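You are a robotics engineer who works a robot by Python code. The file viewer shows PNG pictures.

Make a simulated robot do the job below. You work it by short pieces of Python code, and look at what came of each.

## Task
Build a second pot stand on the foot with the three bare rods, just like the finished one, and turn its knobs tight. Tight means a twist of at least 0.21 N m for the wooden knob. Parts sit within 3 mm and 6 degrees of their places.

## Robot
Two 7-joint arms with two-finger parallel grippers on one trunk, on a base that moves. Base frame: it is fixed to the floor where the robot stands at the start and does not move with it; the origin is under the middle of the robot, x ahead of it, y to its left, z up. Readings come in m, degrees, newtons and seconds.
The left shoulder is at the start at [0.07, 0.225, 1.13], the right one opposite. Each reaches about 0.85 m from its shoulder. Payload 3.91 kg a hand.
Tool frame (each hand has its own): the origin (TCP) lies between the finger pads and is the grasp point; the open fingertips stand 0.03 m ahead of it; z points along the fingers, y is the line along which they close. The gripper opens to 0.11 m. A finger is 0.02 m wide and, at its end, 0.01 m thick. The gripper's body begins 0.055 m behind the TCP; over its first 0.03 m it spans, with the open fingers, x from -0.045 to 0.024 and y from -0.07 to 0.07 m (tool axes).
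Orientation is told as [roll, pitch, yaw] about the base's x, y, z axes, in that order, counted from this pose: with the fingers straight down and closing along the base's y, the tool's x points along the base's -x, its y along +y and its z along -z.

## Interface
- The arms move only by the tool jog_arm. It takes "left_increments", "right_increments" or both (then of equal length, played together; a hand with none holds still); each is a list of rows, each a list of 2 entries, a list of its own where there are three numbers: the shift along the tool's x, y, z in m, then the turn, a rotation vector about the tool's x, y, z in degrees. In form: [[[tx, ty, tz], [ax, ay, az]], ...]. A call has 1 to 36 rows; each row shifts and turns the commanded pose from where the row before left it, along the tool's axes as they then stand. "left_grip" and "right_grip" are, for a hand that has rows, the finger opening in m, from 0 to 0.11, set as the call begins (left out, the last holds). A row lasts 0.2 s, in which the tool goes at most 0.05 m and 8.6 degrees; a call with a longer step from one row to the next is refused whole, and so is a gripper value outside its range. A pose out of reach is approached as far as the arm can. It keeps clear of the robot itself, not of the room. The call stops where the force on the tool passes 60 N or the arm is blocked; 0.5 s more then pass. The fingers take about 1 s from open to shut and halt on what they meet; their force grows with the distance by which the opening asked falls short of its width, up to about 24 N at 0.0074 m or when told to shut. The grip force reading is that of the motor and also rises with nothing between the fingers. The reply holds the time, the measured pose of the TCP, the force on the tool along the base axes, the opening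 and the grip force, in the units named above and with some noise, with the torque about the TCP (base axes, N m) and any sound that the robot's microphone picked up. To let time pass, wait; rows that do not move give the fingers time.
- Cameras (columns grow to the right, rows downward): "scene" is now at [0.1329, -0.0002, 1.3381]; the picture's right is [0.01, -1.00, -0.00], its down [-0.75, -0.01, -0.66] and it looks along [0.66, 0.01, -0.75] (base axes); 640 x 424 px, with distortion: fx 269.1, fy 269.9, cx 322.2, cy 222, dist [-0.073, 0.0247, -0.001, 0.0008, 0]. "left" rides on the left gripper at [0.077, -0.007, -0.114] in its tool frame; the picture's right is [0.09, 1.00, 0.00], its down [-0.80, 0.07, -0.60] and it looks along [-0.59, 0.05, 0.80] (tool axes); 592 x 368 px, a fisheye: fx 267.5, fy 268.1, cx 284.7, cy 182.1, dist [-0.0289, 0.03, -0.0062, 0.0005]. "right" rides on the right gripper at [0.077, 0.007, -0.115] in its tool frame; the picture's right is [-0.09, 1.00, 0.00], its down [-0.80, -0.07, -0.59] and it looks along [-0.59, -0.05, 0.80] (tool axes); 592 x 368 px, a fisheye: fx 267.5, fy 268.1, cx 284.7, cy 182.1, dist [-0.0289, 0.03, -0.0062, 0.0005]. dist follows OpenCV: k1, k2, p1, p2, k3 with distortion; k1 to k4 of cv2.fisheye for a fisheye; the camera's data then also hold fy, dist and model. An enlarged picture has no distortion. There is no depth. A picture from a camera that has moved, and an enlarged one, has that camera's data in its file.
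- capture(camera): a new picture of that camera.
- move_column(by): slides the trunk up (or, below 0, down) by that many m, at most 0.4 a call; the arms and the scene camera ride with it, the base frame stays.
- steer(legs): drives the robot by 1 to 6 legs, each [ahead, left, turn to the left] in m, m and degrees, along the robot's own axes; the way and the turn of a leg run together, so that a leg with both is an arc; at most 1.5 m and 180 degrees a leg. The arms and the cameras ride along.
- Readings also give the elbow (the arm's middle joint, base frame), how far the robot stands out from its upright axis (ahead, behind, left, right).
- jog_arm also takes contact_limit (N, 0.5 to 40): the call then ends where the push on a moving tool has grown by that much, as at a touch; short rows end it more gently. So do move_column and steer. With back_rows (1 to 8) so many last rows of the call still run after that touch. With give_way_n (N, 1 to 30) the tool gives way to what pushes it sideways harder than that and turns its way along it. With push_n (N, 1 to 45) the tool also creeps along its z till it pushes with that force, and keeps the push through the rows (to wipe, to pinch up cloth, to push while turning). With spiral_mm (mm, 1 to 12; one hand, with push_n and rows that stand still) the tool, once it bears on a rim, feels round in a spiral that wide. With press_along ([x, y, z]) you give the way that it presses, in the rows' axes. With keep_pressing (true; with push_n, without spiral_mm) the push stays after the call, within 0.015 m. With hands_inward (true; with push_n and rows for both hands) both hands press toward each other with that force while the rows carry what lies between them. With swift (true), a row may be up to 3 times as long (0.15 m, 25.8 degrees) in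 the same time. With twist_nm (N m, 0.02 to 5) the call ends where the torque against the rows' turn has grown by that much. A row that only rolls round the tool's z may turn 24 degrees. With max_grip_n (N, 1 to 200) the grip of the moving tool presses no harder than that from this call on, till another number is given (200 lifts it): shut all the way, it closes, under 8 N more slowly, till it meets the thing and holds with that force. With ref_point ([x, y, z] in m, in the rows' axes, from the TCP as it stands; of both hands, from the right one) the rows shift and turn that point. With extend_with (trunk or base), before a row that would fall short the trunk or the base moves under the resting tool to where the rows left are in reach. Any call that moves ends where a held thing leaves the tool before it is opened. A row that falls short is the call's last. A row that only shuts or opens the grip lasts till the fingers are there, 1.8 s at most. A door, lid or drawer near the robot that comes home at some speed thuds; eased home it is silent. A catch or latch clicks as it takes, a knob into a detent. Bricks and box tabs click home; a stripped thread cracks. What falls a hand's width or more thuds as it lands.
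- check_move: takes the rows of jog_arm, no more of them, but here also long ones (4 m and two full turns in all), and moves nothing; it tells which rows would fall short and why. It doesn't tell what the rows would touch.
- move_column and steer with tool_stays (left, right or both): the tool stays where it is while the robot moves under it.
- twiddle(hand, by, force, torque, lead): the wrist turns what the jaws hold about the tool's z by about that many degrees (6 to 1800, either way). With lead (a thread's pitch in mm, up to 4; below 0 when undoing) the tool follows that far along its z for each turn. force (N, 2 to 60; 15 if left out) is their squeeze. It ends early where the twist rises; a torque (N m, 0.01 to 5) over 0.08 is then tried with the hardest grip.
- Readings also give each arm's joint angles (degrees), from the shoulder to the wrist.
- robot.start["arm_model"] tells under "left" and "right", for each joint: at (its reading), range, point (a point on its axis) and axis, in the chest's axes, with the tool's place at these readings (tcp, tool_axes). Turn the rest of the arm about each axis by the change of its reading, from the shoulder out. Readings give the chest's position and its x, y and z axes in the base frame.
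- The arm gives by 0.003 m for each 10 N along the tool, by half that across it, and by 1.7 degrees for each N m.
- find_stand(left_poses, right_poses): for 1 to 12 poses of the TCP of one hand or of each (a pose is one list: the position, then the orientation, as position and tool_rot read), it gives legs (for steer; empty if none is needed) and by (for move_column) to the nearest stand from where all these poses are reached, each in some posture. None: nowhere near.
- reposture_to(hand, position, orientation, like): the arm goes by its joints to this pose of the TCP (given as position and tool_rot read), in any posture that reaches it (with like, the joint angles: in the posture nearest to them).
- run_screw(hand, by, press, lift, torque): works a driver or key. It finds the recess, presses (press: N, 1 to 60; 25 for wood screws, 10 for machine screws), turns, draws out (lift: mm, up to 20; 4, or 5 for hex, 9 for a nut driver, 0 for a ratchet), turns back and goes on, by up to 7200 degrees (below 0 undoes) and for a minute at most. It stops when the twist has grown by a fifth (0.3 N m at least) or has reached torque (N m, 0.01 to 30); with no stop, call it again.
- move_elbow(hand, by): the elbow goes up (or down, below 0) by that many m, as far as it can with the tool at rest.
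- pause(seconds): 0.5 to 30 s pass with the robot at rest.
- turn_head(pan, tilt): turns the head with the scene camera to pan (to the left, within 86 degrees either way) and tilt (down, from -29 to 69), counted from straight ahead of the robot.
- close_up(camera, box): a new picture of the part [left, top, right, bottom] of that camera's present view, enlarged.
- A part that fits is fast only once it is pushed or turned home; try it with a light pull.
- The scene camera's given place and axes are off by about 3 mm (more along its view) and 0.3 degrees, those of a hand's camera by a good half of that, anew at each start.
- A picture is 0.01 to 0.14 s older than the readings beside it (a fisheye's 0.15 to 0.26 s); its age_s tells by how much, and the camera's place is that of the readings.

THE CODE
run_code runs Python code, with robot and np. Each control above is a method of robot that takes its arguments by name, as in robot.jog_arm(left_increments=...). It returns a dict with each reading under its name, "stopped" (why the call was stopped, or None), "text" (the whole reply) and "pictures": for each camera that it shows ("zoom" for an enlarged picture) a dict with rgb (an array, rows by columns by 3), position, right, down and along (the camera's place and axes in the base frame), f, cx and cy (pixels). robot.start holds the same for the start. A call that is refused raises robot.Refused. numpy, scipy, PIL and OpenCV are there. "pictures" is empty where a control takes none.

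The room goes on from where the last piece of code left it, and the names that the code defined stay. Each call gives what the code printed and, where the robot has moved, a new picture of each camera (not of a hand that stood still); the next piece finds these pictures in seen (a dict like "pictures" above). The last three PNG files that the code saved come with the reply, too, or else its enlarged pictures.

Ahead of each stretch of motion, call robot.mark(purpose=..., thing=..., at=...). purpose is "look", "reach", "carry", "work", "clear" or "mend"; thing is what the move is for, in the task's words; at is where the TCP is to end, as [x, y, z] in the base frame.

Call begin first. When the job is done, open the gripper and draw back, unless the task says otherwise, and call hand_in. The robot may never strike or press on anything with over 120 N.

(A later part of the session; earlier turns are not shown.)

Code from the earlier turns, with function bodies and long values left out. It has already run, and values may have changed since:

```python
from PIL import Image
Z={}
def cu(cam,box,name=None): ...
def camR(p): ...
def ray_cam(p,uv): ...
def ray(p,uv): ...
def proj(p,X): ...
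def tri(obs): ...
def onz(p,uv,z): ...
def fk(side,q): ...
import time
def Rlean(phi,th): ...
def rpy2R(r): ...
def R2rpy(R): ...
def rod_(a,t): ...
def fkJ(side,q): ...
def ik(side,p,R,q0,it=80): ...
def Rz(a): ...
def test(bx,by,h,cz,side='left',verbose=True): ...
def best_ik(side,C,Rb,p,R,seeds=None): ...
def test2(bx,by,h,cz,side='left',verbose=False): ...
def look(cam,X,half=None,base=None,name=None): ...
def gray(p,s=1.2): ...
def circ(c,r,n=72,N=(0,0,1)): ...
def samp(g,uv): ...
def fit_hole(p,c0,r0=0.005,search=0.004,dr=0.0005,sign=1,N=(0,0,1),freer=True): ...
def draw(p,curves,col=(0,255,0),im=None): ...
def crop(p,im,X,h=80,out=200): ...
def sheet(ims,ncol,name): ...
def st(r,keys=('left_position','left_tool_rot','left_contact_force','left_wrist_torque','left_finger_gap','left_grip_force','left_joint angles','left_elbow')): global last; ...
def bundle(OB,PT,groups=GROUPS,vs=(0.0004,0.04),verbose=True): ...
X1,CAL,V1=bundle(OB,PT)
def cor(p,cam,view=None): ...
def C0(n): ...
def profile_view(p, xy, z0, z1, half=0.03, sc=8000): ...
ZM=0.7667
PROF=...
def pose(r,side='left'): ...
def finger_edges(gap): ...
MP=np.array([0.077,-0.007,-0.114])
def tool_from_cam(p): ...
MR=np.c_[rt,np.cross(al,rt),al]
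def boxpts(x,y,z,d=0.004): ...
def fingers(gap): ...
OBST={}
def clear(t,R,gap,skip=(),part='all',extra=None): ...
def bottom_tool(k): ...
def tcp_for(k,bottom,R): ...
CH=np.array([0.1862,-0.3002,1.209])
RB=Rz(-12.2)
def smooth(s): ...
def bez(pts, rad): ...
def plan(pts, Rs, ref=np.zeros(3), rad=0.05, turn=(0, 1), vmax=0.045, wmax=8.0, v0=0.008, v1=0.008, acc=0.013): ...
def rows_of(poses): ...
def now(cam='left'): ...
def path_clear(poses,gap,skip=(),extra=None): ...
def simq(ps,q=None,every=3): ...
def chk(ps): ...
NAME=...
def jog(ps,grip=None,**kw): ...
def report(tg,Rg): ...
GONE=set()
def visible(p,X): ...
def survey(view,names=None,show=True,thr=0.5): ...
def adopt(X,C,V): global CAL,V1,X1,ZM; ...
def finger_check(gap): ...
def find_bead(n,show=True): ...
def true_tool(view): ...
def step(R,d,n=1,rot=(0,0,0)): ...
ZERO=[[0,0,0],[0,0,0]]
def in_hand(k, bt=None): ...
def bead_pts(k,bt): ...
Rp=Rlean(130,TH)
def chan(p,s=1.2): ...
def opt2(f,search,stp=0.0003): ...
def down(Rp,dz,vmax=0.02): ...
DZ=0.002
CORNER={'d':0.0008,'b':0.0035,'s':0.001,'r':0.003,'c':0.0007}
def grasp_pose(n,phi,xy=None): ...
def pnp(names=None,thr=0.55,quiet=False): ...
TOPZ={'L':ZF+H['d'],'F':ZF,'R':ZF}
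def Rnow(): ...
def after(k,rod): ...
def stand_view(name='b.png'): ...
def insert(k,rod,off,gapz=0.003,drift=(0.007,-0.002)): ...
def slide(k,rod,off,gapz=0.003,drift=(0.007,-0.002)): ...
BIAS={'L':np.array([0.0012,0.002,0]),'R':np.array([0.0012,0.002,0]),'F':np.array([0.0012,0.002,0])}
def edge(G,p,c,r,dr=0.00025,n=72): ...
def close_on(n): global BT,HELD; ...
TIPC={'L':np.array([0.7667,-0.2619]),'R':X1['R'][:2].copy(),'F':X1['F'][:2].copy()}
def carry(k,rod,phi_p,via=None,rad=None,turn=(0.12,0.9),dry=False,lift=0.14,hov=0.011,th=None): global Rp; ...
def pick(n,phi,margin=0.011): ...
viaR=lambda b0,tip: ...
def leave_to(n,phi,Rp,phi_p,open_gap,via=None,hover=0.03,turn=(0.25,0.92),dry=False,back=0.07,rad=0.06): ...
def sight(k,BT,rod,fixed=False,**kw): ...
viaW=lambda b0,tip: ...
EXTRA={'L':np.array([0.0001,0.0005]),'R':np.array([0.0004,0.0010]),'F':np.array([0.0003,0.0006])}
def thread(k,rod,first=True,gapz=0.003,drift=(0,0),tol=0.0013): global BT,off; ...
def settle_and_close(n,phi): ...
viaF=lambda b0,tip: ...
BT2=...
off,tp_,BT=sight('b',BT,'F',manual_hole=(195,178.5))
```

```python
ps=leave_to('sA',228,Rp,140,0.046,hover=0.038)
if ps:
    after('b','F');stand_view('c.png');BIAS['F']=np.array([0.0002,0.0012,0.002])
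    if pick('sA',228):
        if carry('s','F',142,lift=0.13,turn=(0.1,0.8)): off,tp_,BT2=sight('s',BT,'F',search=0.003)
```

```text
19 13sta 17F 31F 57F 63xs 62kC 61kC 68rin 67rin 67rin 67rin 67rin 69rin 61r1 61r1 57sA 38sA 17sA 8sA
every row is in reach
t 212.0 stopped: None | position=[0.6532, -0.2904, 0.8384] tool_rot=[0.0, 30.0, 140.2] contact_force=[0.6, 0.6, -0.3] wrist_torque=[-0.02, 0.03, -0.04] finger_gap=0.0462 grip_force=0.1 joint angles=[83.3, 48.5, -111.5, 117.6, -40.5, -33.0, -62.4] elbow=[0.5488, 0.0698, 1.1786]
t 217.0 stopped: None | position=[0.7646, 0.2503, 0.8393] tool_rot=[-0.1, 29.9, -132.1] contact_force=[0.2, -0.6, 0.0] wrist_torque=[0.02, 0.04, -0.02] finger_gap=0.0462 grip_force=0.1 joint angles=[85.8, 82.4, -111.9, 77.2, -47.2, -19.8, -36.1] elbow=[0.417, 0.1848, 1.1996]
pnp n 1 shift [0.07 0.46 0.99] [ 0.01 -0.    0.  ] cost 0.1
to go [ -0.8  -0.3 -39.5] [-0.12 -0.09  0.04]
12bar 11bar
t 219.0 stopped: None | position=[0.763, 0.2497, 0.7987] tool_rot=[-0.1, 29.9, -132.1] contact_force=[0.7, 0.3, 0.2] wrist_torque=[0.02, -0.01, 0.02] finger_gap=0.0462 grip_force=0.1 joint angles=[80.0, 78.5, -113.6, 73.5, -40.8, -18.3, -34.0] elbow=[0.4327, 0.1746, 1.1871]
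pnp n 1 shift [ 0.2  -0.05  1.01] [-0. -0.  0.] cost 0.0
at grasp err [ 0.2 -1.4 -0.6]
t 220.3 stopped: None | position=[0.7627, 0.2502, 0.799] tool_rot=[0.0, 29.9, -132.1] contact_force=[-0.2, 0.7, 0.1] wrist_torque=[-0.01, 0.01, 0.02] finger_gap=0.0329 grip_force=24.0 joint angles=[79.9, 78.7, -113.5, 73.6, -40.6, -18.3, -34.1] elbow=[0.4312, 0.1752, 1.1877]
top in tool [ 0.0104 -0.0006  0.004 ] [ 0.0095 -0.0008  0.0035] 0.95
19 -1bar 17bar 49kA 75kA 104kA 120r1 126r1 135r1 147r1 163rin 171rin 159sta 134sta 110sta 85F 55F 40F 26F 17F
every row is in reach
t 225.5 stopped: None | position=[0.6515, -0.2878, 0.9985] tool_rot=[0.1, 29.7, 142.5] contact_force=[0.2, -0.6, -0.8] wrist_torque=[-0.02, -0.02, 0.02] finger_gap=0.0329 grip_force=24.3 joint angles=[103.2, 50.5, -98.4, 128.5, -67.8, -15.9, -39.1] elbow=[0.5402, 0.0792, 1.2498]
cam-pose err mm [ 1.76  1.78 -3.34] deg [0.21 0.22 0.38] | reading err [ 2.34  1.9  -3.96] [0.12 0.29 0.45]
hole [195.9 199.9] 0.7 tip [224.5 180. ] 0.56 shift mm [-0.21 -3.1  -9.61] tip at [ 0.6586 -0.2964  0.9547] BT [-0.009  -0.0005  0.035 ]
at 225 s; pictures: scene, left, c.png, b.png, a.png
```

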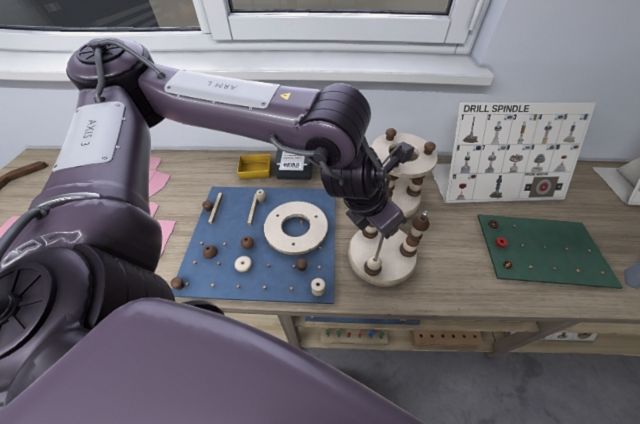

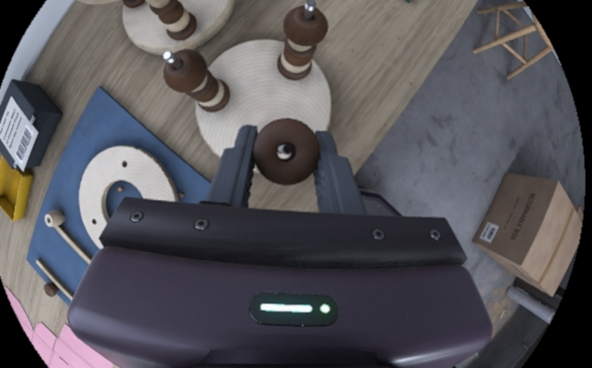

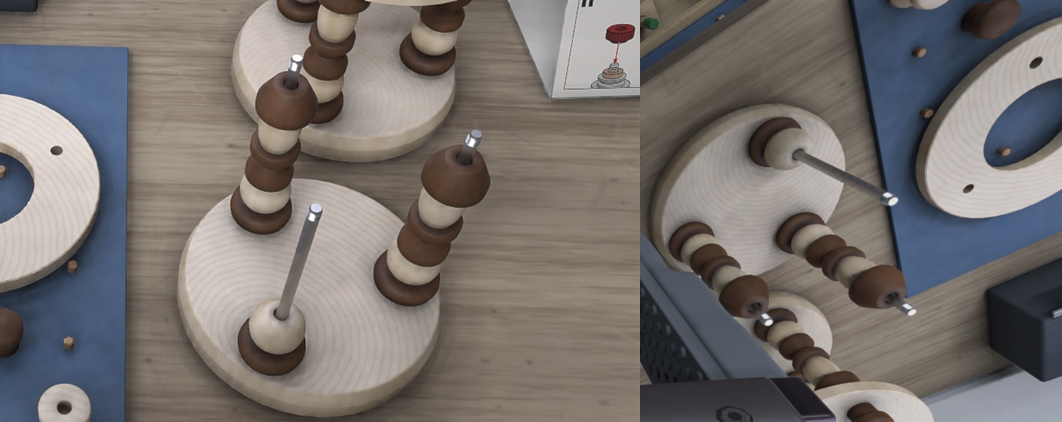

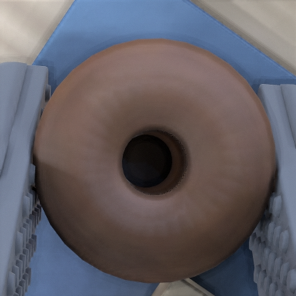

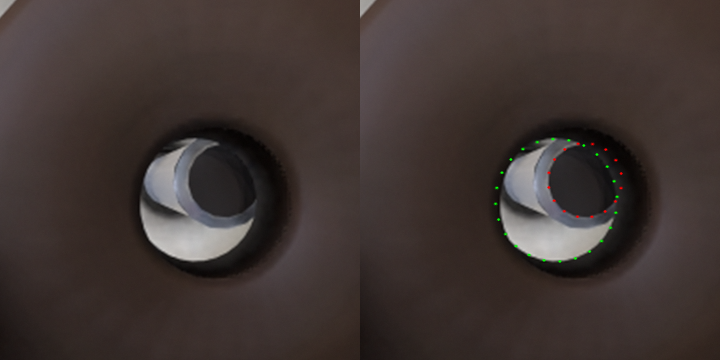

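```python
BT=BT2;TIPC['F']=np.array([0.6588,-0.2971]);X1['F'][:2]=TIPC['F']
if thread('s','F',drift=(0.003,0)):
    CORNER['r']=0.005
    for phi in (100,104,108,112):
        tg,Rg=grasp_pose('r1',phi);print(phi,clear(tg,Rg,0.038,('r1',)),best_ik('left',CH,RB,tg,Rg)[0])
    ps=leave_to('r1',108,Rp,142,0.044,hover=0.036)
    if ps: after('s','F');stand_view('c.png')
```

```text
t 226.4 stopped: None | position=[0.6505, -0.2924, 0.9945] tool_rot=[0.1, 29.6, 142.4] contact_force=[-0.3, -2.1, -0.5] wrist_torque=[-0.01, 0.02, 0.0] finger_gap=0.0329 grip_force=24.2 joint angles=[102.7, 49.8, -98.6, 128.2, -67.5, -16.6, -38.9] elbow=[0.5453, 0.078, 1.251]
hole [196.5 183.2] -1 tip [194.2 182.7] 0.93 shift mm [ 0.    0.   -4.41] tip at [ 0.6589 -0.2958  0.9547] BT [-0.009  -0.0005  0.035 ]
t 227.6 stopped: None | position=[0.6501, -0.2913, 0.9772] tool_rot=[0.1, 29.6, 142.4] contact_force=[0.9, 0.4, -0.3] wrist_torque=[0.0, 0.01, 0.02] finger_gap=0.0329 grip_force=23.7 joint angles=[101.8, 49.6, -101.2, 127.9, -65.0, -18.8, -39.9] elbow=[0.544, 0.0726, 1.2442]
t 229.7 stopped: None | position=[0.6506, -0.2913, 0.872] tool_rot=[0.1, 29.6, 142.5] contact_force=[-0.3, 1.7, -1.0] wrist_torque=[0.03, -0.01, 0.02] finger_gap=0.0329 grip_force=24.1 joint angles=[87.6, 48.3, -109.7, 120.9, -47.9, -32.0, -53.8] elbow=[0.5521, 0.0712, 1.1969]
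bottom [ 0.6584 -0.2969  0.8402] goal 0.8364999999999999
100 (np.float64(0.0051), 'bar1_9') 19.733929098927277
104 (np.float64(0.0067), 'bar1_9') 22.267815975920684
108 (np.float64(0.008), 'bar1_0') 24.750099165718893
112 (np.float64(0.0068), 'bar1_0') 27.77189223822583
14 12sta 18F 34F 51sta 69rin 68kC 69kC 69rin 69rin 69rin 55r1 39r1 19r1 10r1
every row is in reach
t 230.4 stopped: None | position=[0.6505, -0.2918, 0.8716] tool_rot=[0.1, 29.6, 142.0] contact_force=[0.5, -0.4, -0.4] wrist_torque=[0.0, -0.02, 0.02] finger_gap=0.0441 grip_force=0.2 joint angles=[87.6, 48.4, -109.7, 120.8, -47.6, -31.7, -54.5] elbow=[0.5521, 0.0712, 1.1969]
t 234.4 stopped: None | position=[0.7908, 0.1048, 0.8387] tool_rot=[-0.2, 30.1, 107.5] contact_force=[0.0, 0.5, -0.1] wrist_torque=[0.03, -0.01, 0.01] finger_gap=0.0441 grip_force=0.0 joint angles=[87.5, 68.6, -117.4, 57.3, -48.8, 41.9, -150.6] elbow=[0.4796, 0.1459, 1.192]
at 234 s; pictures: scene, left, a.png, c.png
```

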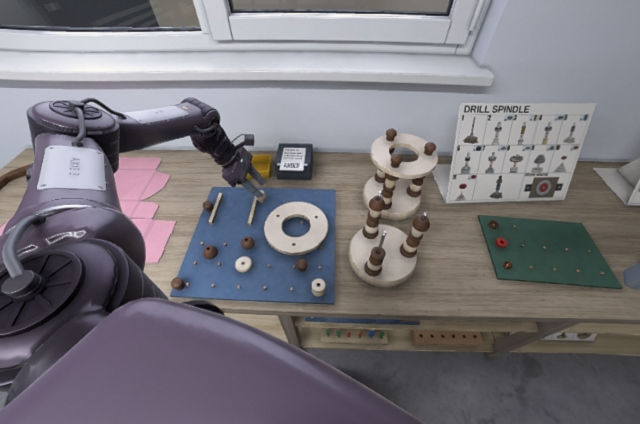

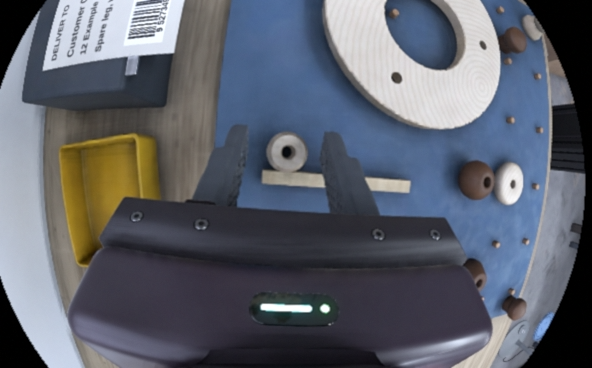

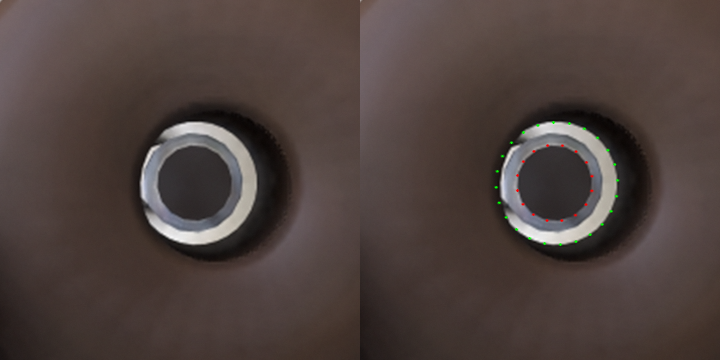

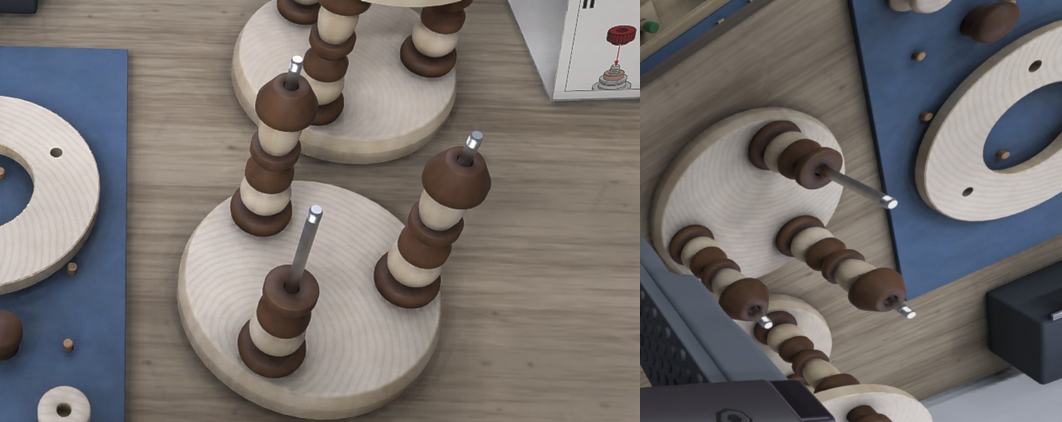

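```python
BIAS['F']=np.array([-0.0003,0.001,0.002])
if pick('r1',108,0.010):
    if carry('r','F',136,lift=0.13,turn=(0.1,0.8)): off,tp_,BT2=sight('r',BT,'F',search=0.0026)
```

```text
pnp n 6 shift [-0.02  1.06 -0.69] [ 0.02 -0.06 -0.03] cost 3.5
to go [ -2.   -1.7 -35.3] [0.16 0.26 0.42]
10bar 8bar
t 236.4 stopped: None | position=[0.7882, 0.103, 0.8046] tool_rot=[0.2, 30.2, 108.1] contact_force=[-0.4, -0.8, 0.6] wrist_torque=[0.0, 0.0, 0.01] finger_gap=0.0379 grip_force=0.1 joint angles=[80.7, 66.5, -116.0, 54.8, -42.5, 42.7, -148.0] elbow=[0.4845, 0.139, 1.1766]
pnp n 6 shift [-0.2   1.26  1.84] [0.01 0.   0.15] cost 2.1
at grasp err [ 0.6 -2.1  2.3]
t 237.2 stopped: None | position=[0.7894, 0.1017, 0.8032] tool_rot=[0.2, 29.8, 108.1] contact_force=[0.1, -0.4, -0.2] wrist_torque=[0.01, 0.0, 0.03] finger_gap=0.0271 grip_force=24.0 joint angles=[80.7, 66.0, -116.2, 54.4, -42.8, 42.7, -147.9] elbow=[0.4873, 0.1379, 1.1769]
top in tool [ 0.0051 -0.0001  0.0039] [ 0.0053 -0.0004  0.004 ] 0.84
15 0bar 16bar 49bar 85rin 108rin 132rin 151rin 142sta 117sta 97sta 85F 56F 40F 25F 15F
every row is in reach
t 241.5 stopped: None | position=[0.6545, -0.2938, 1.0012] tool_rot=[-0.1, 29.8, 136.1] contact_force=[0.1, -0.2, -0.1] wrist_torque=[0.01, -0.02, 0.01] finger_gap=0.0271 grip_force=24.0 joint angles=[105.0, 51.2, -100.9, 127.2, -63.4, -13.0, -47.2] elbow=[0.5399, 0.0825, 1.2593]
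cam-pose err mm [ 1.41 -2.56 -2.14] deg [ 0.1  -0.02  0.06] | reading err [ 0.98 -1.68 -3.81] [0.2  0.08 0.15]
hole [187.4 182.9] 0.38 tip [177.6 204.5] 0.4 shift mm [ -1.29   1.65 -10.85] tip at [ 0.6588 -0.2968  0.9547] BT [-0.0131 -0.0008  0.0355]
at 242 s; pictures: scene, left, b.png, a.png
```

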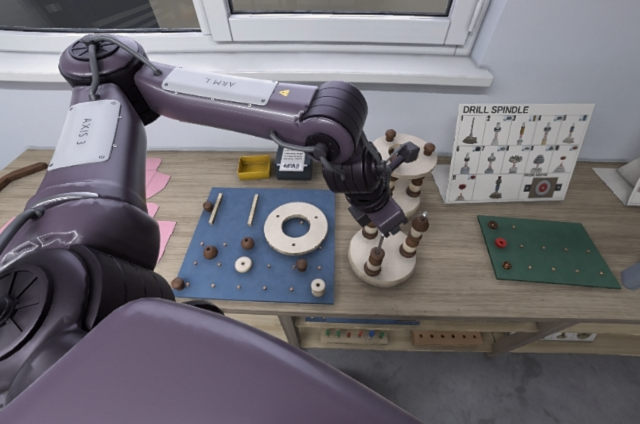

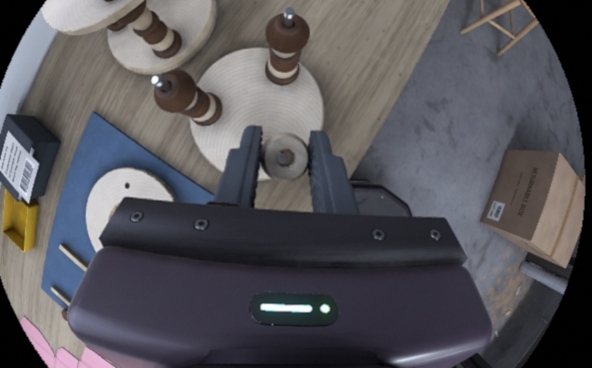

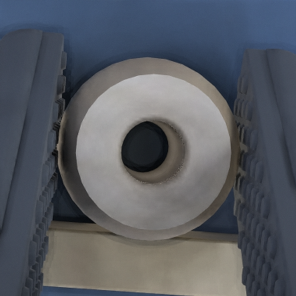

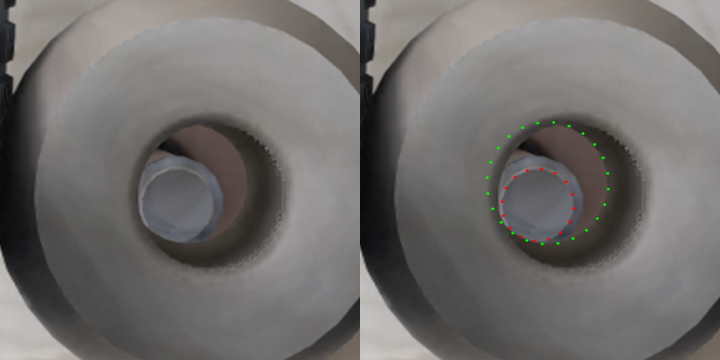

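```python
BT=BT2
if thread('r','F',drift=(0.003,0)):
    for phi in range(110,200,10):
        tg,Rg=grasp_pose('c1',phi);print(phi,clear(tg,Rg,0.052,('c1',)),end=' ')
    ps=leave_to('c1',118,Rp,136,0.052,hover=0.03)
    if ps: after('r','F');stand_view('c.png')
```

```text
t 242.4 stopped: None | position=[0.6522, -0.2928, 0.9959] tool_rot=[0.0, 29.8, 136.2] contact_force=[0.6, -0.1, -0.2] wrist_torque=[0.0, 0.0, -0.01] finger_gap=0.0271 grip_force=24.3 joint angles=[104.2, 51.5, -101.3, 127.5, -62.9, -13.9, -47.5] elbow=[0.5349, 0.0854, 1.2536]
hole [196.1 182.9] -1 tip [197.8 178.3] 0.58 shift mm [-0.01 -0.4  -5.15] tip at [ 0.6578 -0.2974  0.9547] BT [-0.0131 -0.0008  0.0355]
t 243.6 stopped: None | position=[0.652, -0.2915, 0.9799] tool_rot=[-0.1, 29.9, 136.1] contact_force=[0.3, -1.4, -0.2] wrist_torque=[-0.01, -0.02, 0.0] finger_gap=0.0271 grip_force=23.7 joint angles=[102.0, 51.8, -102.5, 127.3, -60.9, -16.4, -49.2] elbow=[0.5388, 0.0849, 1.2471]
t 245.0 stopped: None | position=[0.6535, -0.2935, 0.9081] tool_rot=[0.0, 29.8, 136.1] contact_force=[1.1, 0.2, -0.1] wrist_torque=[0.0, -0.01, 0.01] finger_gap=0.0271 grip_force=23.9 joint angles=[94.9, 50.4, -109.2, 123.7, -50.8, -24.3, -56.2] elbow=[0.5472, 0.0805, 1.2166]
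bottom [ 0.6584 -0.2963  0.8733] goal 0.8729999999999999
110 (np.float64(0.015), 'peg3') 120 (np.float64(0.0096), 'peg3') 130 (np.float64(0.007), 'peg3') 140 (np.float64(0.0057), 'peg0') 150 (np.float64(0.0041), 'peg0') 160 (np.float64(0.0044), 'peg0') 170 (np.float64(0.0036), 'peg0') 180 (np.float64(0.0039), 'peg0') 190 (np.float64(0.0064), 'peg0') 14 11sta 18sta 33sta 60sta 77xs 76xs 81kC 78xb 66xb 64xb 65c1 43c1 21c1 10c1
every row is in reach
t 245.8 stopped: None | position=[0.6535, -0.2933, 0.9068] tool_rot=[0.0, 29.6, 136.1] contact_force=[-0.3, 0.2, 0.0] wrist_torque=[0.01, 0.0, 0.02] finger_gap=0.0522 grip_force=0.1 joint angles=[94.9, 50.4, -109.2, 123.6, -50.8, -24.2, -56.4] elbow=[0.5472, 0.0805, 1.2166]
t 249.7 stopped: None | position=[0.5597, 0.147, 0.8311] tool_rot=[0.0, 29.6, 118.0] contact_force=[0.9, 0.0, -1.1] wrist_torque=[-0.01, 0.01, 0.04] finger_gap=0.0522 grip_force=0.0 joint angles=[87.7, 115.7, -115.7, 100.5, -49.8, 23.1, -154.0] elbow=[0.2436, 0.2009, 1.2046]
at 250 s; pictures: scene, left, a.png, c.png
```

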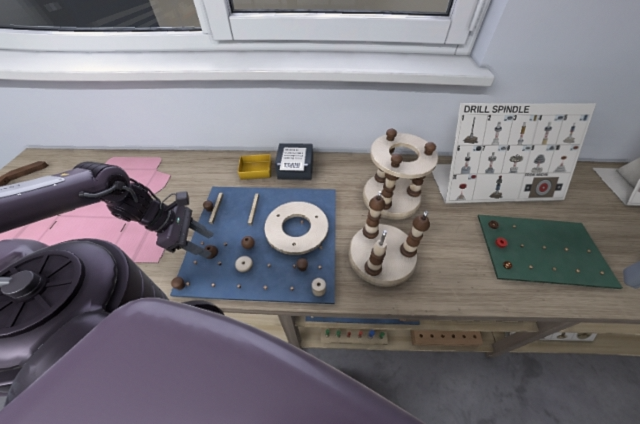

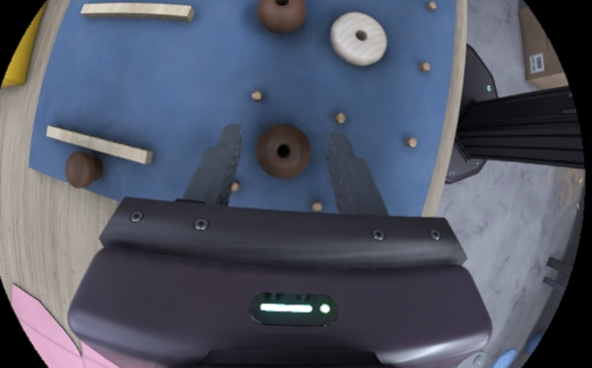

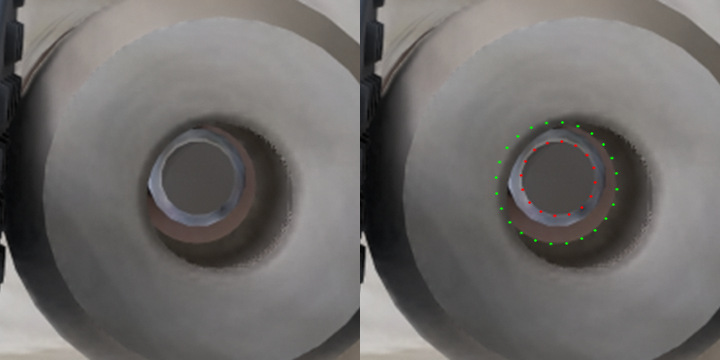

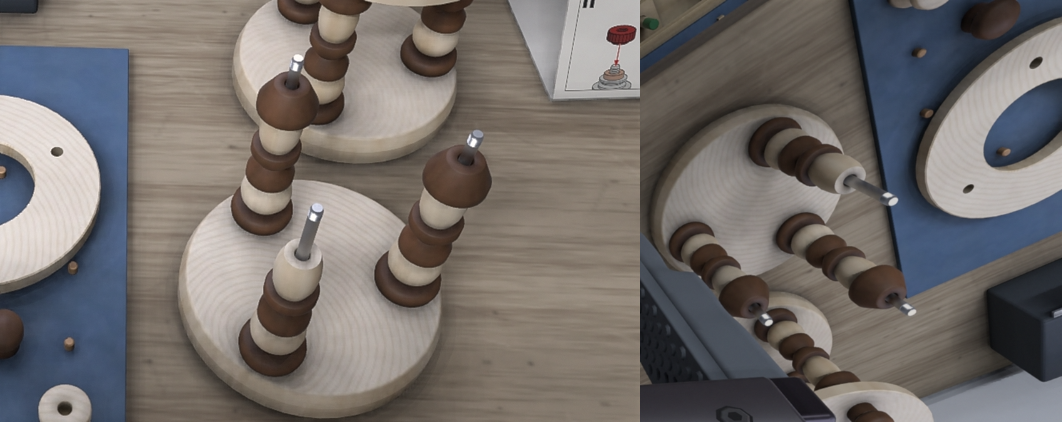

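```python
BIAS['F']=np.array([-0.0008,0.0015,0.002])
if pick('c1',118):
    if carry('c','F',136,via=lambda b0,tip:[b0+[0,0,0.09],np.r_[0.66,-0.09,0.975],tip+[0.005,0.07,0.048]],rad=[(0.06,0.08),0.14,0.1]): off,tp_,BT2=sight('c',BT,'F',search=0.0026)
```

```text
pnp n 2 shift [-1.8   2.46 -0.63] [0.08 0.03 0.08] cost 4.2
to go [  1.1  -0.5 -30.3] [-0.17 -0.07 -0.04]
13peg 10peg
t 251.6 stopped: None | position=[0.5609, 0.1465, 0.7994] tool_rot=[0.2, 30.2, 118.1] contact_force=[-0.1, -0.2, 0.2] wrist_torque=[-0.02, -0.01, 0.05] finger_gap=0.0522 grip_force=0.0 joint angles=[85.5, 111.4, -121.3, 97.0, -41.2, 24.9, -152.7] elbow=[0.2678, 0.2048, 1.2045]
pnp n 2 shift [-1.17 -0.01  0.95] [0.   0.02 0.02] cost 0.5
at grasp err [ 1.3 -0.4  0.9]
t 252.9 stopped: None | position=[0.5613, 0.1469, 0.7994] tool_rot=[0.0, 30.3, 118.0] contact_force=[0.8, 0.5, -0.1] wrist_torque=[-0.02, 0.02, 0.0] finger_gap=0.0383 grip_force=23.9 joint angles=[85.4, 111.3, -121.3, 97.0, -40.9, 25.0, -152.7] elbow=[0.2666, 0.2064, 1.2052]
top in tool [0.0015 0.0016 0.0124] [ 0.0022 -0.0009  0.0128] 0.85
16 17peg 26peg 51peg 72xb 85xb 104xb 123xb 146xb 161kC 142sta 109F 78F 52F 40F 27F 19F
every row is in reach
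t 254.5 stopped: stopped in row 6 (left hand): the held thing left the tool; the commanded pose is now the measured one | position=[0.5819, 0.091, 0.921] tool_rot=[0.0, 30.0, 120.0] contact_force=[-0.3, 0.3, -0.4] wrist_torque=[-0.04, -0.01, 0.02] finger_gap=0.0002 grip_force=16.9 joint angles=[85.7, 119.2, -97.6, 115.3, -59.6, 20.4, -139.2] elbow=[0.2297, 0.1982, 1.2112]
cam-pose err mm [-71.02 381.41 -80.33] deg [ -0.11  -0.23 -16.05] | reading err [-70.43 381.96 -80.96] [ -0.  -0. -16.]
hole [191.2 187.4] 0.08 tip [  5314.  -11271.1] 0.0 shift mm [  70.79 -384.51   67.3 ] tip at [ 0.6562 -0.2997  0.9547] BT [-0.0112 -0.0007  0.0331]
at 255 s; pictures: scene, left, b.png, a.png
```

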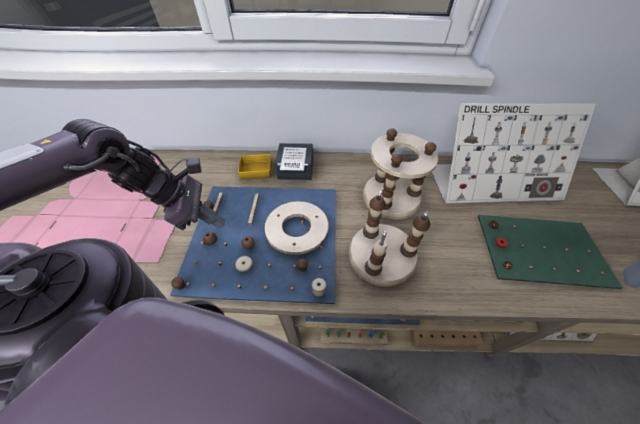

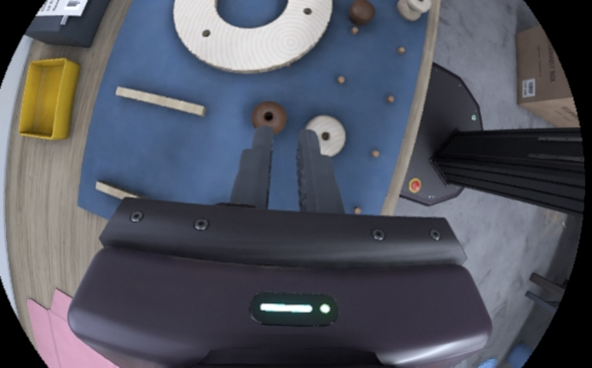

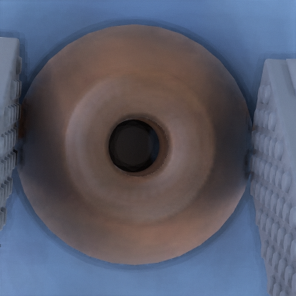

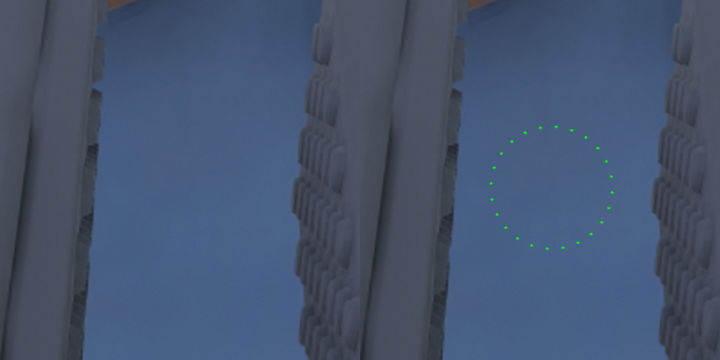

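```python
print(last['text'])
time.sleep(1.0)
cu('scene',[180,215,250,265],'sv');Image.fromarray(Z['sv']['rgb']).save('a.png');print(Z['sv']['age_s'])
p=robot.capture(camera='left')['pictures']['left'];Image.fromarray(p['rgb']).save('b.png')
```

```text
time: 254.5
left_position: [0.5819, 0.091, 0.921]
left_tool_rot: [0.0, 30.0, 120.0]
left_contact_force: [-0.3, 0.3, -0.4]
left_wrist_torque: [-0.04, -0.01, 0.02]
left_finger_gap: 0.0002
left_grip_force: 16.9
left_joint angles: [85.7, 119.2, -97.6, 115.3, -59.6, 20.4, -139.2]
left_elbow: [0.2297, 0.1982, 1.2112]
right_position: [0.504, -0.5985, 1.1986]
right_tool_rot: [0.0, 0.0, -12.2]
right_contact_force: [1.5, 0.0, -0.3]
right_wrist_torque: [-0.03, -0.01, -0.02]
right_finger_gap: 0.1101
right_grip_force: 0.2
right_joint angles: [-8.8, 143.2, 39.8, 116.5, -77.9, 55.5, 147.0]
right_elbow: [0.2175, -0.7108, 1.4472]
left joints allow a turn about the tool's z of: [30.0, -310.0]
trunk travel left (down, up): [-0.701, 0.239]
robot x, y, heading: [0.1849, -0.3009, -12.0]
stands out: [0.431, 0.265, 0.587, 0.469]
chest position: [0.1841, -0.2967, 1.2062]
chest axes: [[0.9773, -0.2117, -0.0012], [0.2117, 0.9773, -0.0023], [0.0016, 0.002, 1.0]]
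head pan, tilt: [32.0, 52.0]
stopped in row 6 (left hand): the held thing left the tool; the commanded pose is now the measured one
0.031
at 255 s; pictures: a.png, b.png
```

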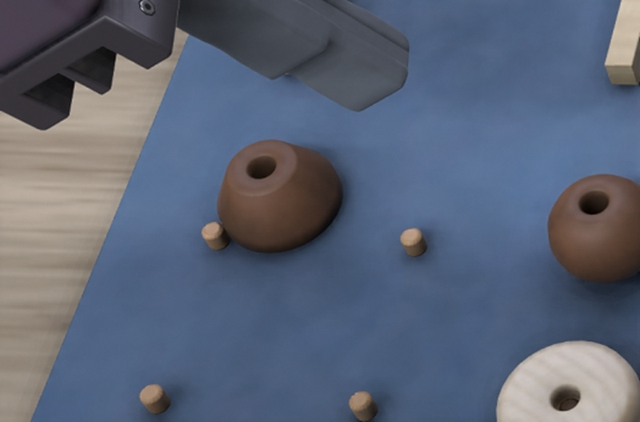

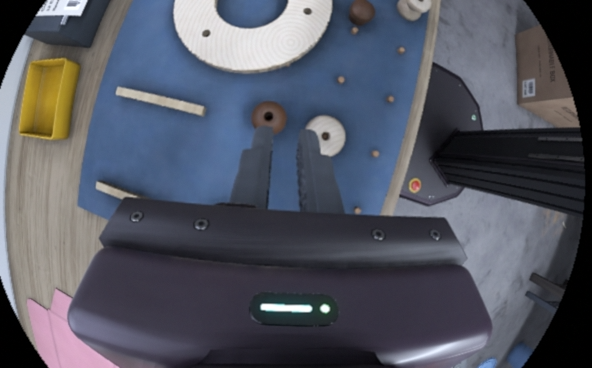

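```python
p=cor(Z['sv'],'scene');c0=onz(p,(261,167),X1['c1'][2]);c,r_,s=fit_hole(p,c0,0.0045,0.002,freer=False);print(c,s)
pb=cor(cu('scene',[225,220,275,280]),'scene')
for n in ('xb','xd'):
    q,_,s=fit_hole(pb,X1[n],0.0045,0.005,freer=False);print(n,(q-X1[n])*1000,s)
Image.fromarray(draw(p,[circ([c[0],c[1],ZM+z],r,40) for z,r in PROF['c']])).save('a.png')
c1new=c-(q-X1['xd']);print(c1new)
def vpose(xy,phi,tipz,gx=0.0):
    Rg=Rlean(phi,0);return np.r_[xy,tipz+0.03]-Rg@[gx,0,0],Rg
for phi in range(90,200,15):
    tg,Rg=vpose(c1new[:2],phi,ZM+DZ+0.0005);print(phi,clear(tg,Rg,0.054),best_ik('left',CH,RB,tg,Rg)[:2])
```

```text
[0.5994 0.1682 0.7918] 0.6746167901756593
xb [0.0864 0.2696 0.    ] 0.7338458564882903
xd [-0.1026  0.1968  0.    ] 0.7347178365628044
[0.5995 0.168  0.7918]
90 (np.float64(0.0034), 'peg0') (np.float64(5.061072486443152), array([  46.401 ,   95.073 ,  -78.7552,   95.3687,  -57.8003,    0.5855, -166.9389]))
105 (np.float64(0.0092), 'peg0') (np.float64(20.000748638685565), array([  47.4621,   95.052 ,  -79.7194,   95.3488,  -57.9022,    0.5209, -151.9993]))
120 (np.float64(0.0144), 'bar0_23') (np.float64(26.04212759642762), array([  48.0391,   95.0405,  -80.2434,   95.3369,  -57.9579,    0.4861, -137.0322]))
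135 (np.float64(0.0131), 'bar0_23') (np.float64(26.029945033680185), array([  48.1556,   95.0369,  -80.3483,   95.3326,  -57.9701,    0.4793, -122.0395]))
150 (np.float64(0.0143), 'peg1') (np.float64(26.035816852428162), array([  48.0816,   95.0367,  -80.2798,   95.3313,  -57.9642,    0.4843, -107.0363]))
165 (np.float64(0.01), 'peg1') (np.float64(26.064534917005233), array([ 47.767 ,  95.0407, -79.9925,  95.3341, -57.9355,   0.5039, -92.0199]))
180 (np.float64(0.0113), 'peg1') (np.float64(26.098093899411772), array([ 47.4049,  95.0462, -79.6624,  95.3378, -57.9019,   0.5266, -77.0009]))
195 (np.float64(0.0073), 'peg0') (np.float64(26.13740047834186), array([ 46.9866,  95.0533, -79.2814,  95.3429, -57.8626,   0.5529, -61.9788]))
at 255 s; pictures: a.png
```

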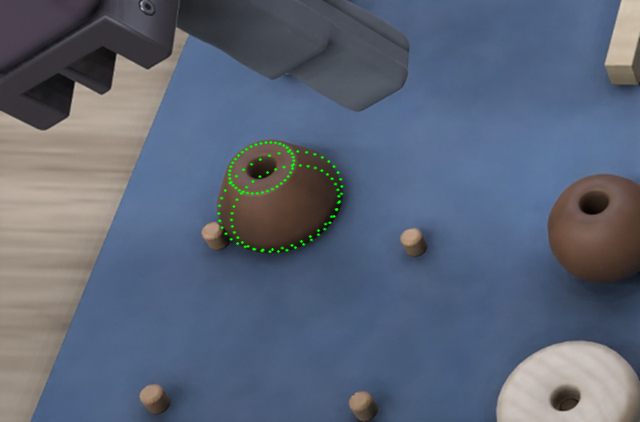

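```python
X1['c1']=c1new.copy();GONE.discard('c1');OBST['c1']=(*c1new[:2],0.0205,c1new[2])
t,R=Rnow();tg,Rg=vpose(c1new[:2],130,ZM+DZ+0.0003)
ps=plan([t,tg+[0,0,0.09],tg+[0,0,0.03]],[R,Rg],rad=[(0.07,0.04)],turn=(0,0.8),v1=0.005)
print(len(ps),path_clear(ps,0.054),chk(ps))
robot.mark(purpose='mend',thing=NAME['c'],at=tg.round(4).tolist())
r=jog(ps+[ps[-1]]*2,0.054);t,R=pnp();print(((t-ps[-1][0])*1000).round(1))
c,s,p=find_bead('c1');Image.fromarray(draw(p,[circ([c[0],c[1],ZM+z],r_,40) for z,r_ in PROF['c']])).save('a.png')
```

```text
9 96xb 91c1 81c1 70c1 56c1 38c1 19c1 10c1 every row is in reach
t 256.6 stopped: None | position=[0.6021, 0.1664, 0.8281] tool_rot=[-0.2, -0.1, 130.3] contact_force=[-0.1, -0.4, 0.1] wrist_torque=[-0.02, 0.02, -0.02] finger_gap=0.0537 grip_force=0.1 joint angles=[72.4, 98.0, -96.4, 98.4, -65.9, -1.4, -127.3] elbow=[0.3385, 0.2021, 1.2114]
pnp n 1 shift [-0.08 -0.12  1.1 ] [-0.  0.  0.] cost 0.0
[ 0.4 -1.1  1.5]
c1 seen at [0.5999 0.168  0.7918] diff [ 0.4 -0.   0. ] 0.52
at 257 s; pictures: scene, left, a.png
```

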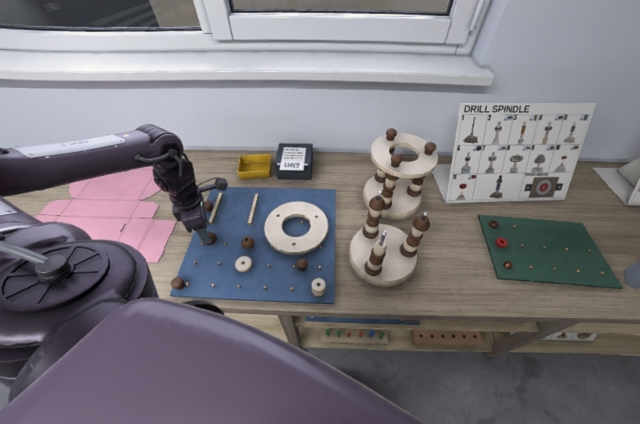

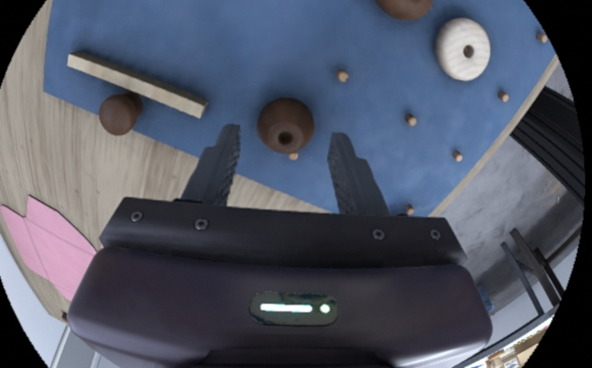

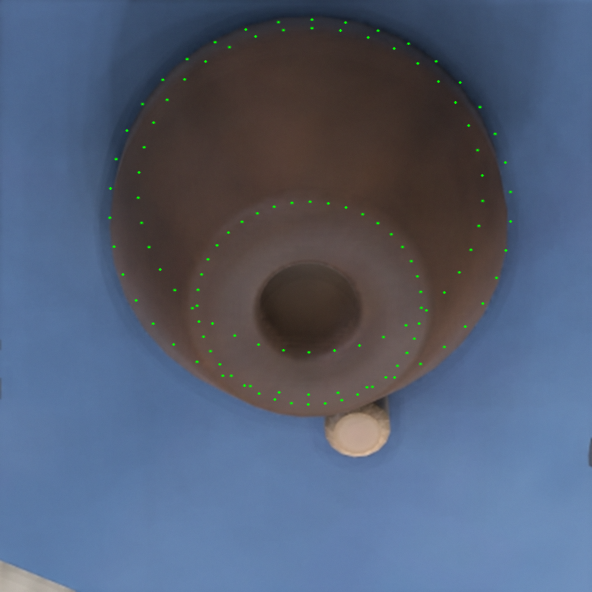

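```python
t,R=pnp(thr=0.4);tg,Rg=vpose(c1new[:2],130,ZM+DZ-0.0015)
ps=plan([t,tg+[0,0,0.018],tg],[R,Rg],rad=0.008,turn=(0,0.6),vmax=0.005,v0=0.005,v1=0.003)
r=jog(ps+[ps[-1]],contact_limit=3);t,R=pnp(thr=0.4);print('err',((t-tg)*1000).round(1),'tip over map mat',t[2]-0.03-ZM)
if np.hypot(*(t-tg)[:2])<0.003:
    r=jog([ZERO,ZERO],0.0);t,R=pnp(['xd','xb'],thr=0.4)
    base=robot.capture(camera='left')['pictures']['left'];p=cor(look('left',X1['c1']-[0,0,0.01],42,base),'left');c,_,s=fit_hole(p,X1['c1'],0.0045,0.004,freer=False);print(c,s)
    Image.fromarray(draw(p,[circ([c[0],c[1],ZM+z],r_,40) for z,r_ in PROF['c']])).save('a.png');PCONE=p
```

```text
pnp n 2 shift [-0.11 -0.27  0.82] [-0.02  0.01 -0.03] cost 0.1
t 258.8 stopped: stopped in row 8 (left hand): the force on the tool changed by as much as was asked; the commanded pose now lies on the row's line, as far along as the tool got | position=[0.5997, 0.1693, 0.7973] tool_rot=[0.1, -0.3, 129.9] contact_force=[-0.2, -0.7, 0.7] wrist_torque=[-0.01, -0.01, 0.0] finger_gap=0.0537 grip_force=0.2 joint angles=[69.2, 95.2, -99.0, 95.2, -60.5, -0.8, -128.2] elbow=[0.3557, 0.2005, 1.2055]
pnp n 2 shift [-0.18 -0.05  1.91] [-0.01  0.01 -0.  ] cost 0.3
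err [0.3 1.4 2.2] tip over map mat 0.0027458577191858957
t 259.8 stopped: None | position=[0.5994, 0.1689, 0.7974] tool_rot=[0.4, -0.3, 129.9] contact_force=[0.0, -0.8, 0.4] wrist_torque=[-0.01, 0.0, -0.03] finger_gap=0.0382 grip_force=24.4 joint angles=[69.2, 95.1, -98.9, 95.1, -60.7, -0.6, -128.3] elbow=[0.3543, 0.2049, 1.2046]
pnp n 1 shift [-0.1  -0.06  1.11] [-0.  0. -0.] cost 0.0
[0.6019 0.1682 0.7918] 0.5132642836814059
at 260 s; pictures: scene, left, a.png
```

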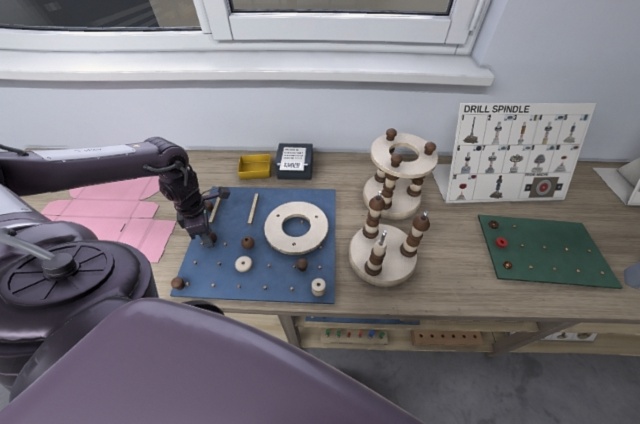

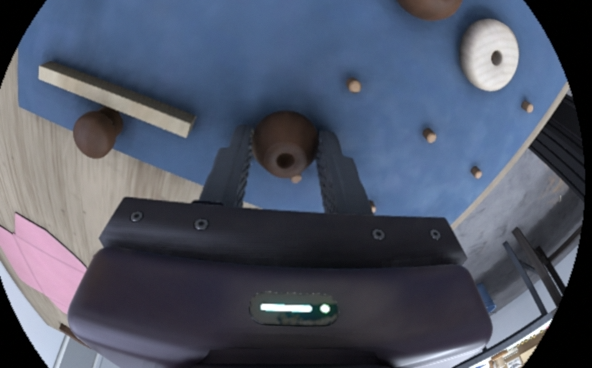

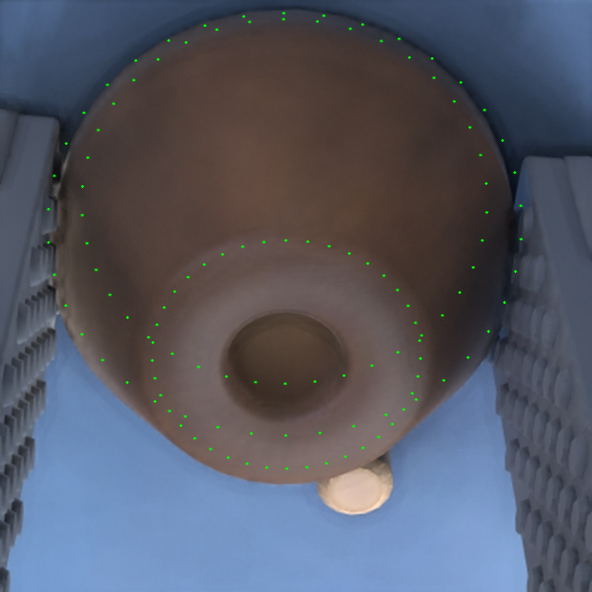

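```python
GONE.add('c1');OBST.pop('c1');HELD=NAME['c']
def tool_pic(Xt,half=42):
    # close-up of a tool-frame point, as a picture whose pose is given in the tool frame
    base=robot.capture(camera='left')['pictures']['left'];tt,RR=tool_from_cam(base);p=dict(look('left',tt+RR@np.array(Xt),half,base))
    p['position']=MP.copy();p['right'],p['down'],p['along']=MR.T;return cor(p,'left')
pA=tool_pic([0,0,0.02]);cA,_,sA=fit_hole(pA,[0,0,0.0085],0.0047,0.004,freer=False)
t,R=Rnow();robot.mark(purpose='carry',thing=NAME['c'],at=[X1['F'][0],X1['F'][1],round(TOPZ['F']+0.033,4)])
r=jog(step(R,[0,0,0.004])+step(R,[0,0,0.011],2)+[ZERO]*2)
pB=tool_pic([0,0,0.02]);cB,_,sB=fit_hole(pB,[0,0,0.0085],0.0047,0.004,freer=False);print(cA,sA,cB,sB)
Image.fromarray(np.hstack([draw(pA,[circ(cA,0.0047,24)]),draw(pB,[circ(cB,0.0047,24)])])).save('a.png')
```

```text
t 260.8 stopped: None | position=[0.601, 0.1705, 0.8126] tool_rot=[0.4, -0.3, 129.9] contact_force=[-0.1, -0.1, -0.4] wrist_torque=[0.01, -0.01, -0.05] finger_gap=0.0382 grip_force=24.3 joint angles=[70.0, 96.3, -97.1, 96.2, -63.4, -0.6, -128.4] elbow=[0.3476, 0.2032, 1.2107]
[ 0.0007 -0.0005  0.0085] 0.5449370049069663 [ 0.0008 -0.0005  0.0085] 0.5429975550737687
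at 261 s; pictures: scene, left, a.png
```

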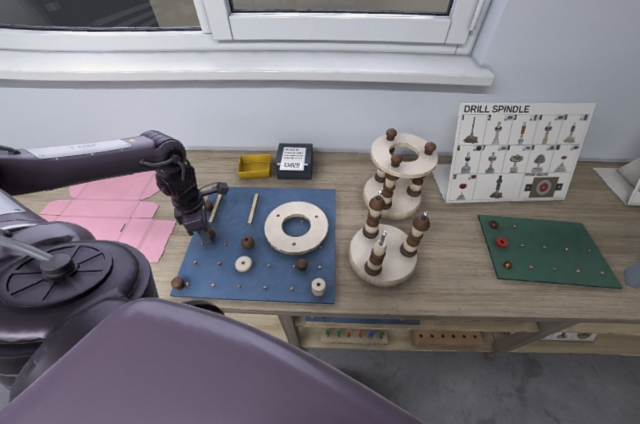

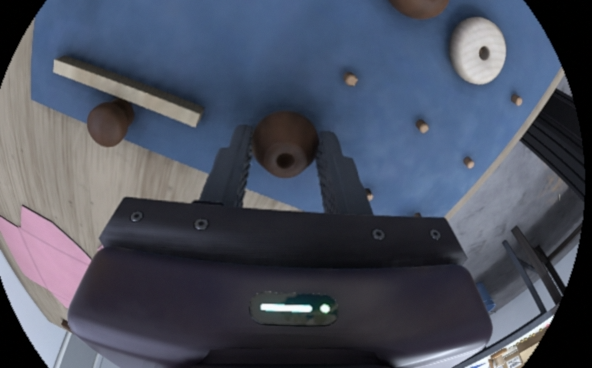

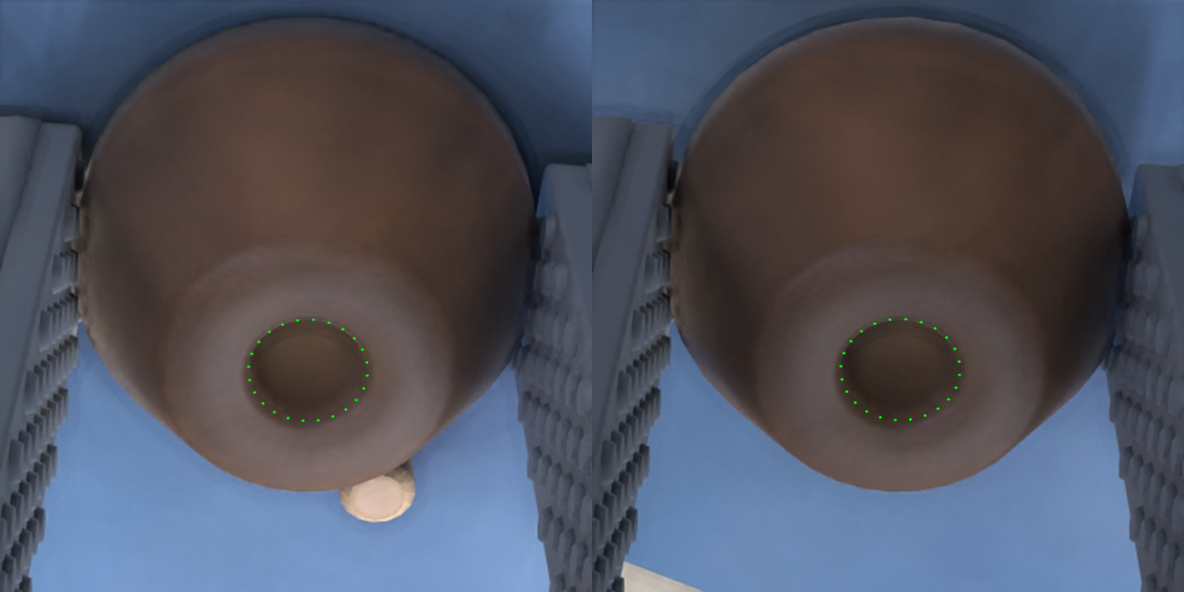

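```python
BT=np.array([0.0008,-0.0005,0.0328])
t,R=pnp(['xd','xb'],thr=0.4);Rp=Rlean(92,0);b0=t+R@BT;tip=X1['F']+[0,0.0008,0.002]
ps=plan([b0,b0+[0,0,0.08],np.r_[0.665,-0.09,0.975],tip+[0.005,0.07,0.045],tip+[0,0,0.04],tip+[0,0,0.013]],[R,Rp],ref=BT,rad=[(0.07,0.08),0.14,0.1,(0.04,0.02)],turn=(0.1,0.85),v0=0.006,v1=0.004,acc=0.009,vmax=0.04)
print(len(ps),path_clear(ps,0.04));c=chk(ps);print(c)
if c.startswith('every'):
    r=jog(ps+[ps[-1]]*2);report(*ps[-1])
    base=robot.capture(camera='left')['pictures']['left'];print(proj(cor(base,'left'),np.array([X1[k] for k in 'LFR'])))
    pB=tool_pic([0,0,0.02]);cB,_,sB=fit_hole(pB,[0,0,0.0085],0.0047,0.004,freer=False);print(cB,sB)
    stand_view('b.png')
```

```text
pnp n 1 shift [0.06 0.3  0.79] [ 0.01 -0.   -0.  ] cost 0.0
19 19peg 32bar 53bar 80peg 89xb 100xb 116xb 132xb 154xb 164kC 150sta 121sta 100sta 74F 54F 43F 30F 24F
left hand would fall short: row 16, 17 (row 16: joint 1, 2, 5 at its end (1 is at the shoulder); short by 0.017 m and 0.0 degrees; another posture of the arm reaches the last pose; with extend_with the robot looks for a place from which the rows are in reach)
at 261 s; pictures: scene, 1069_zoom.png
```

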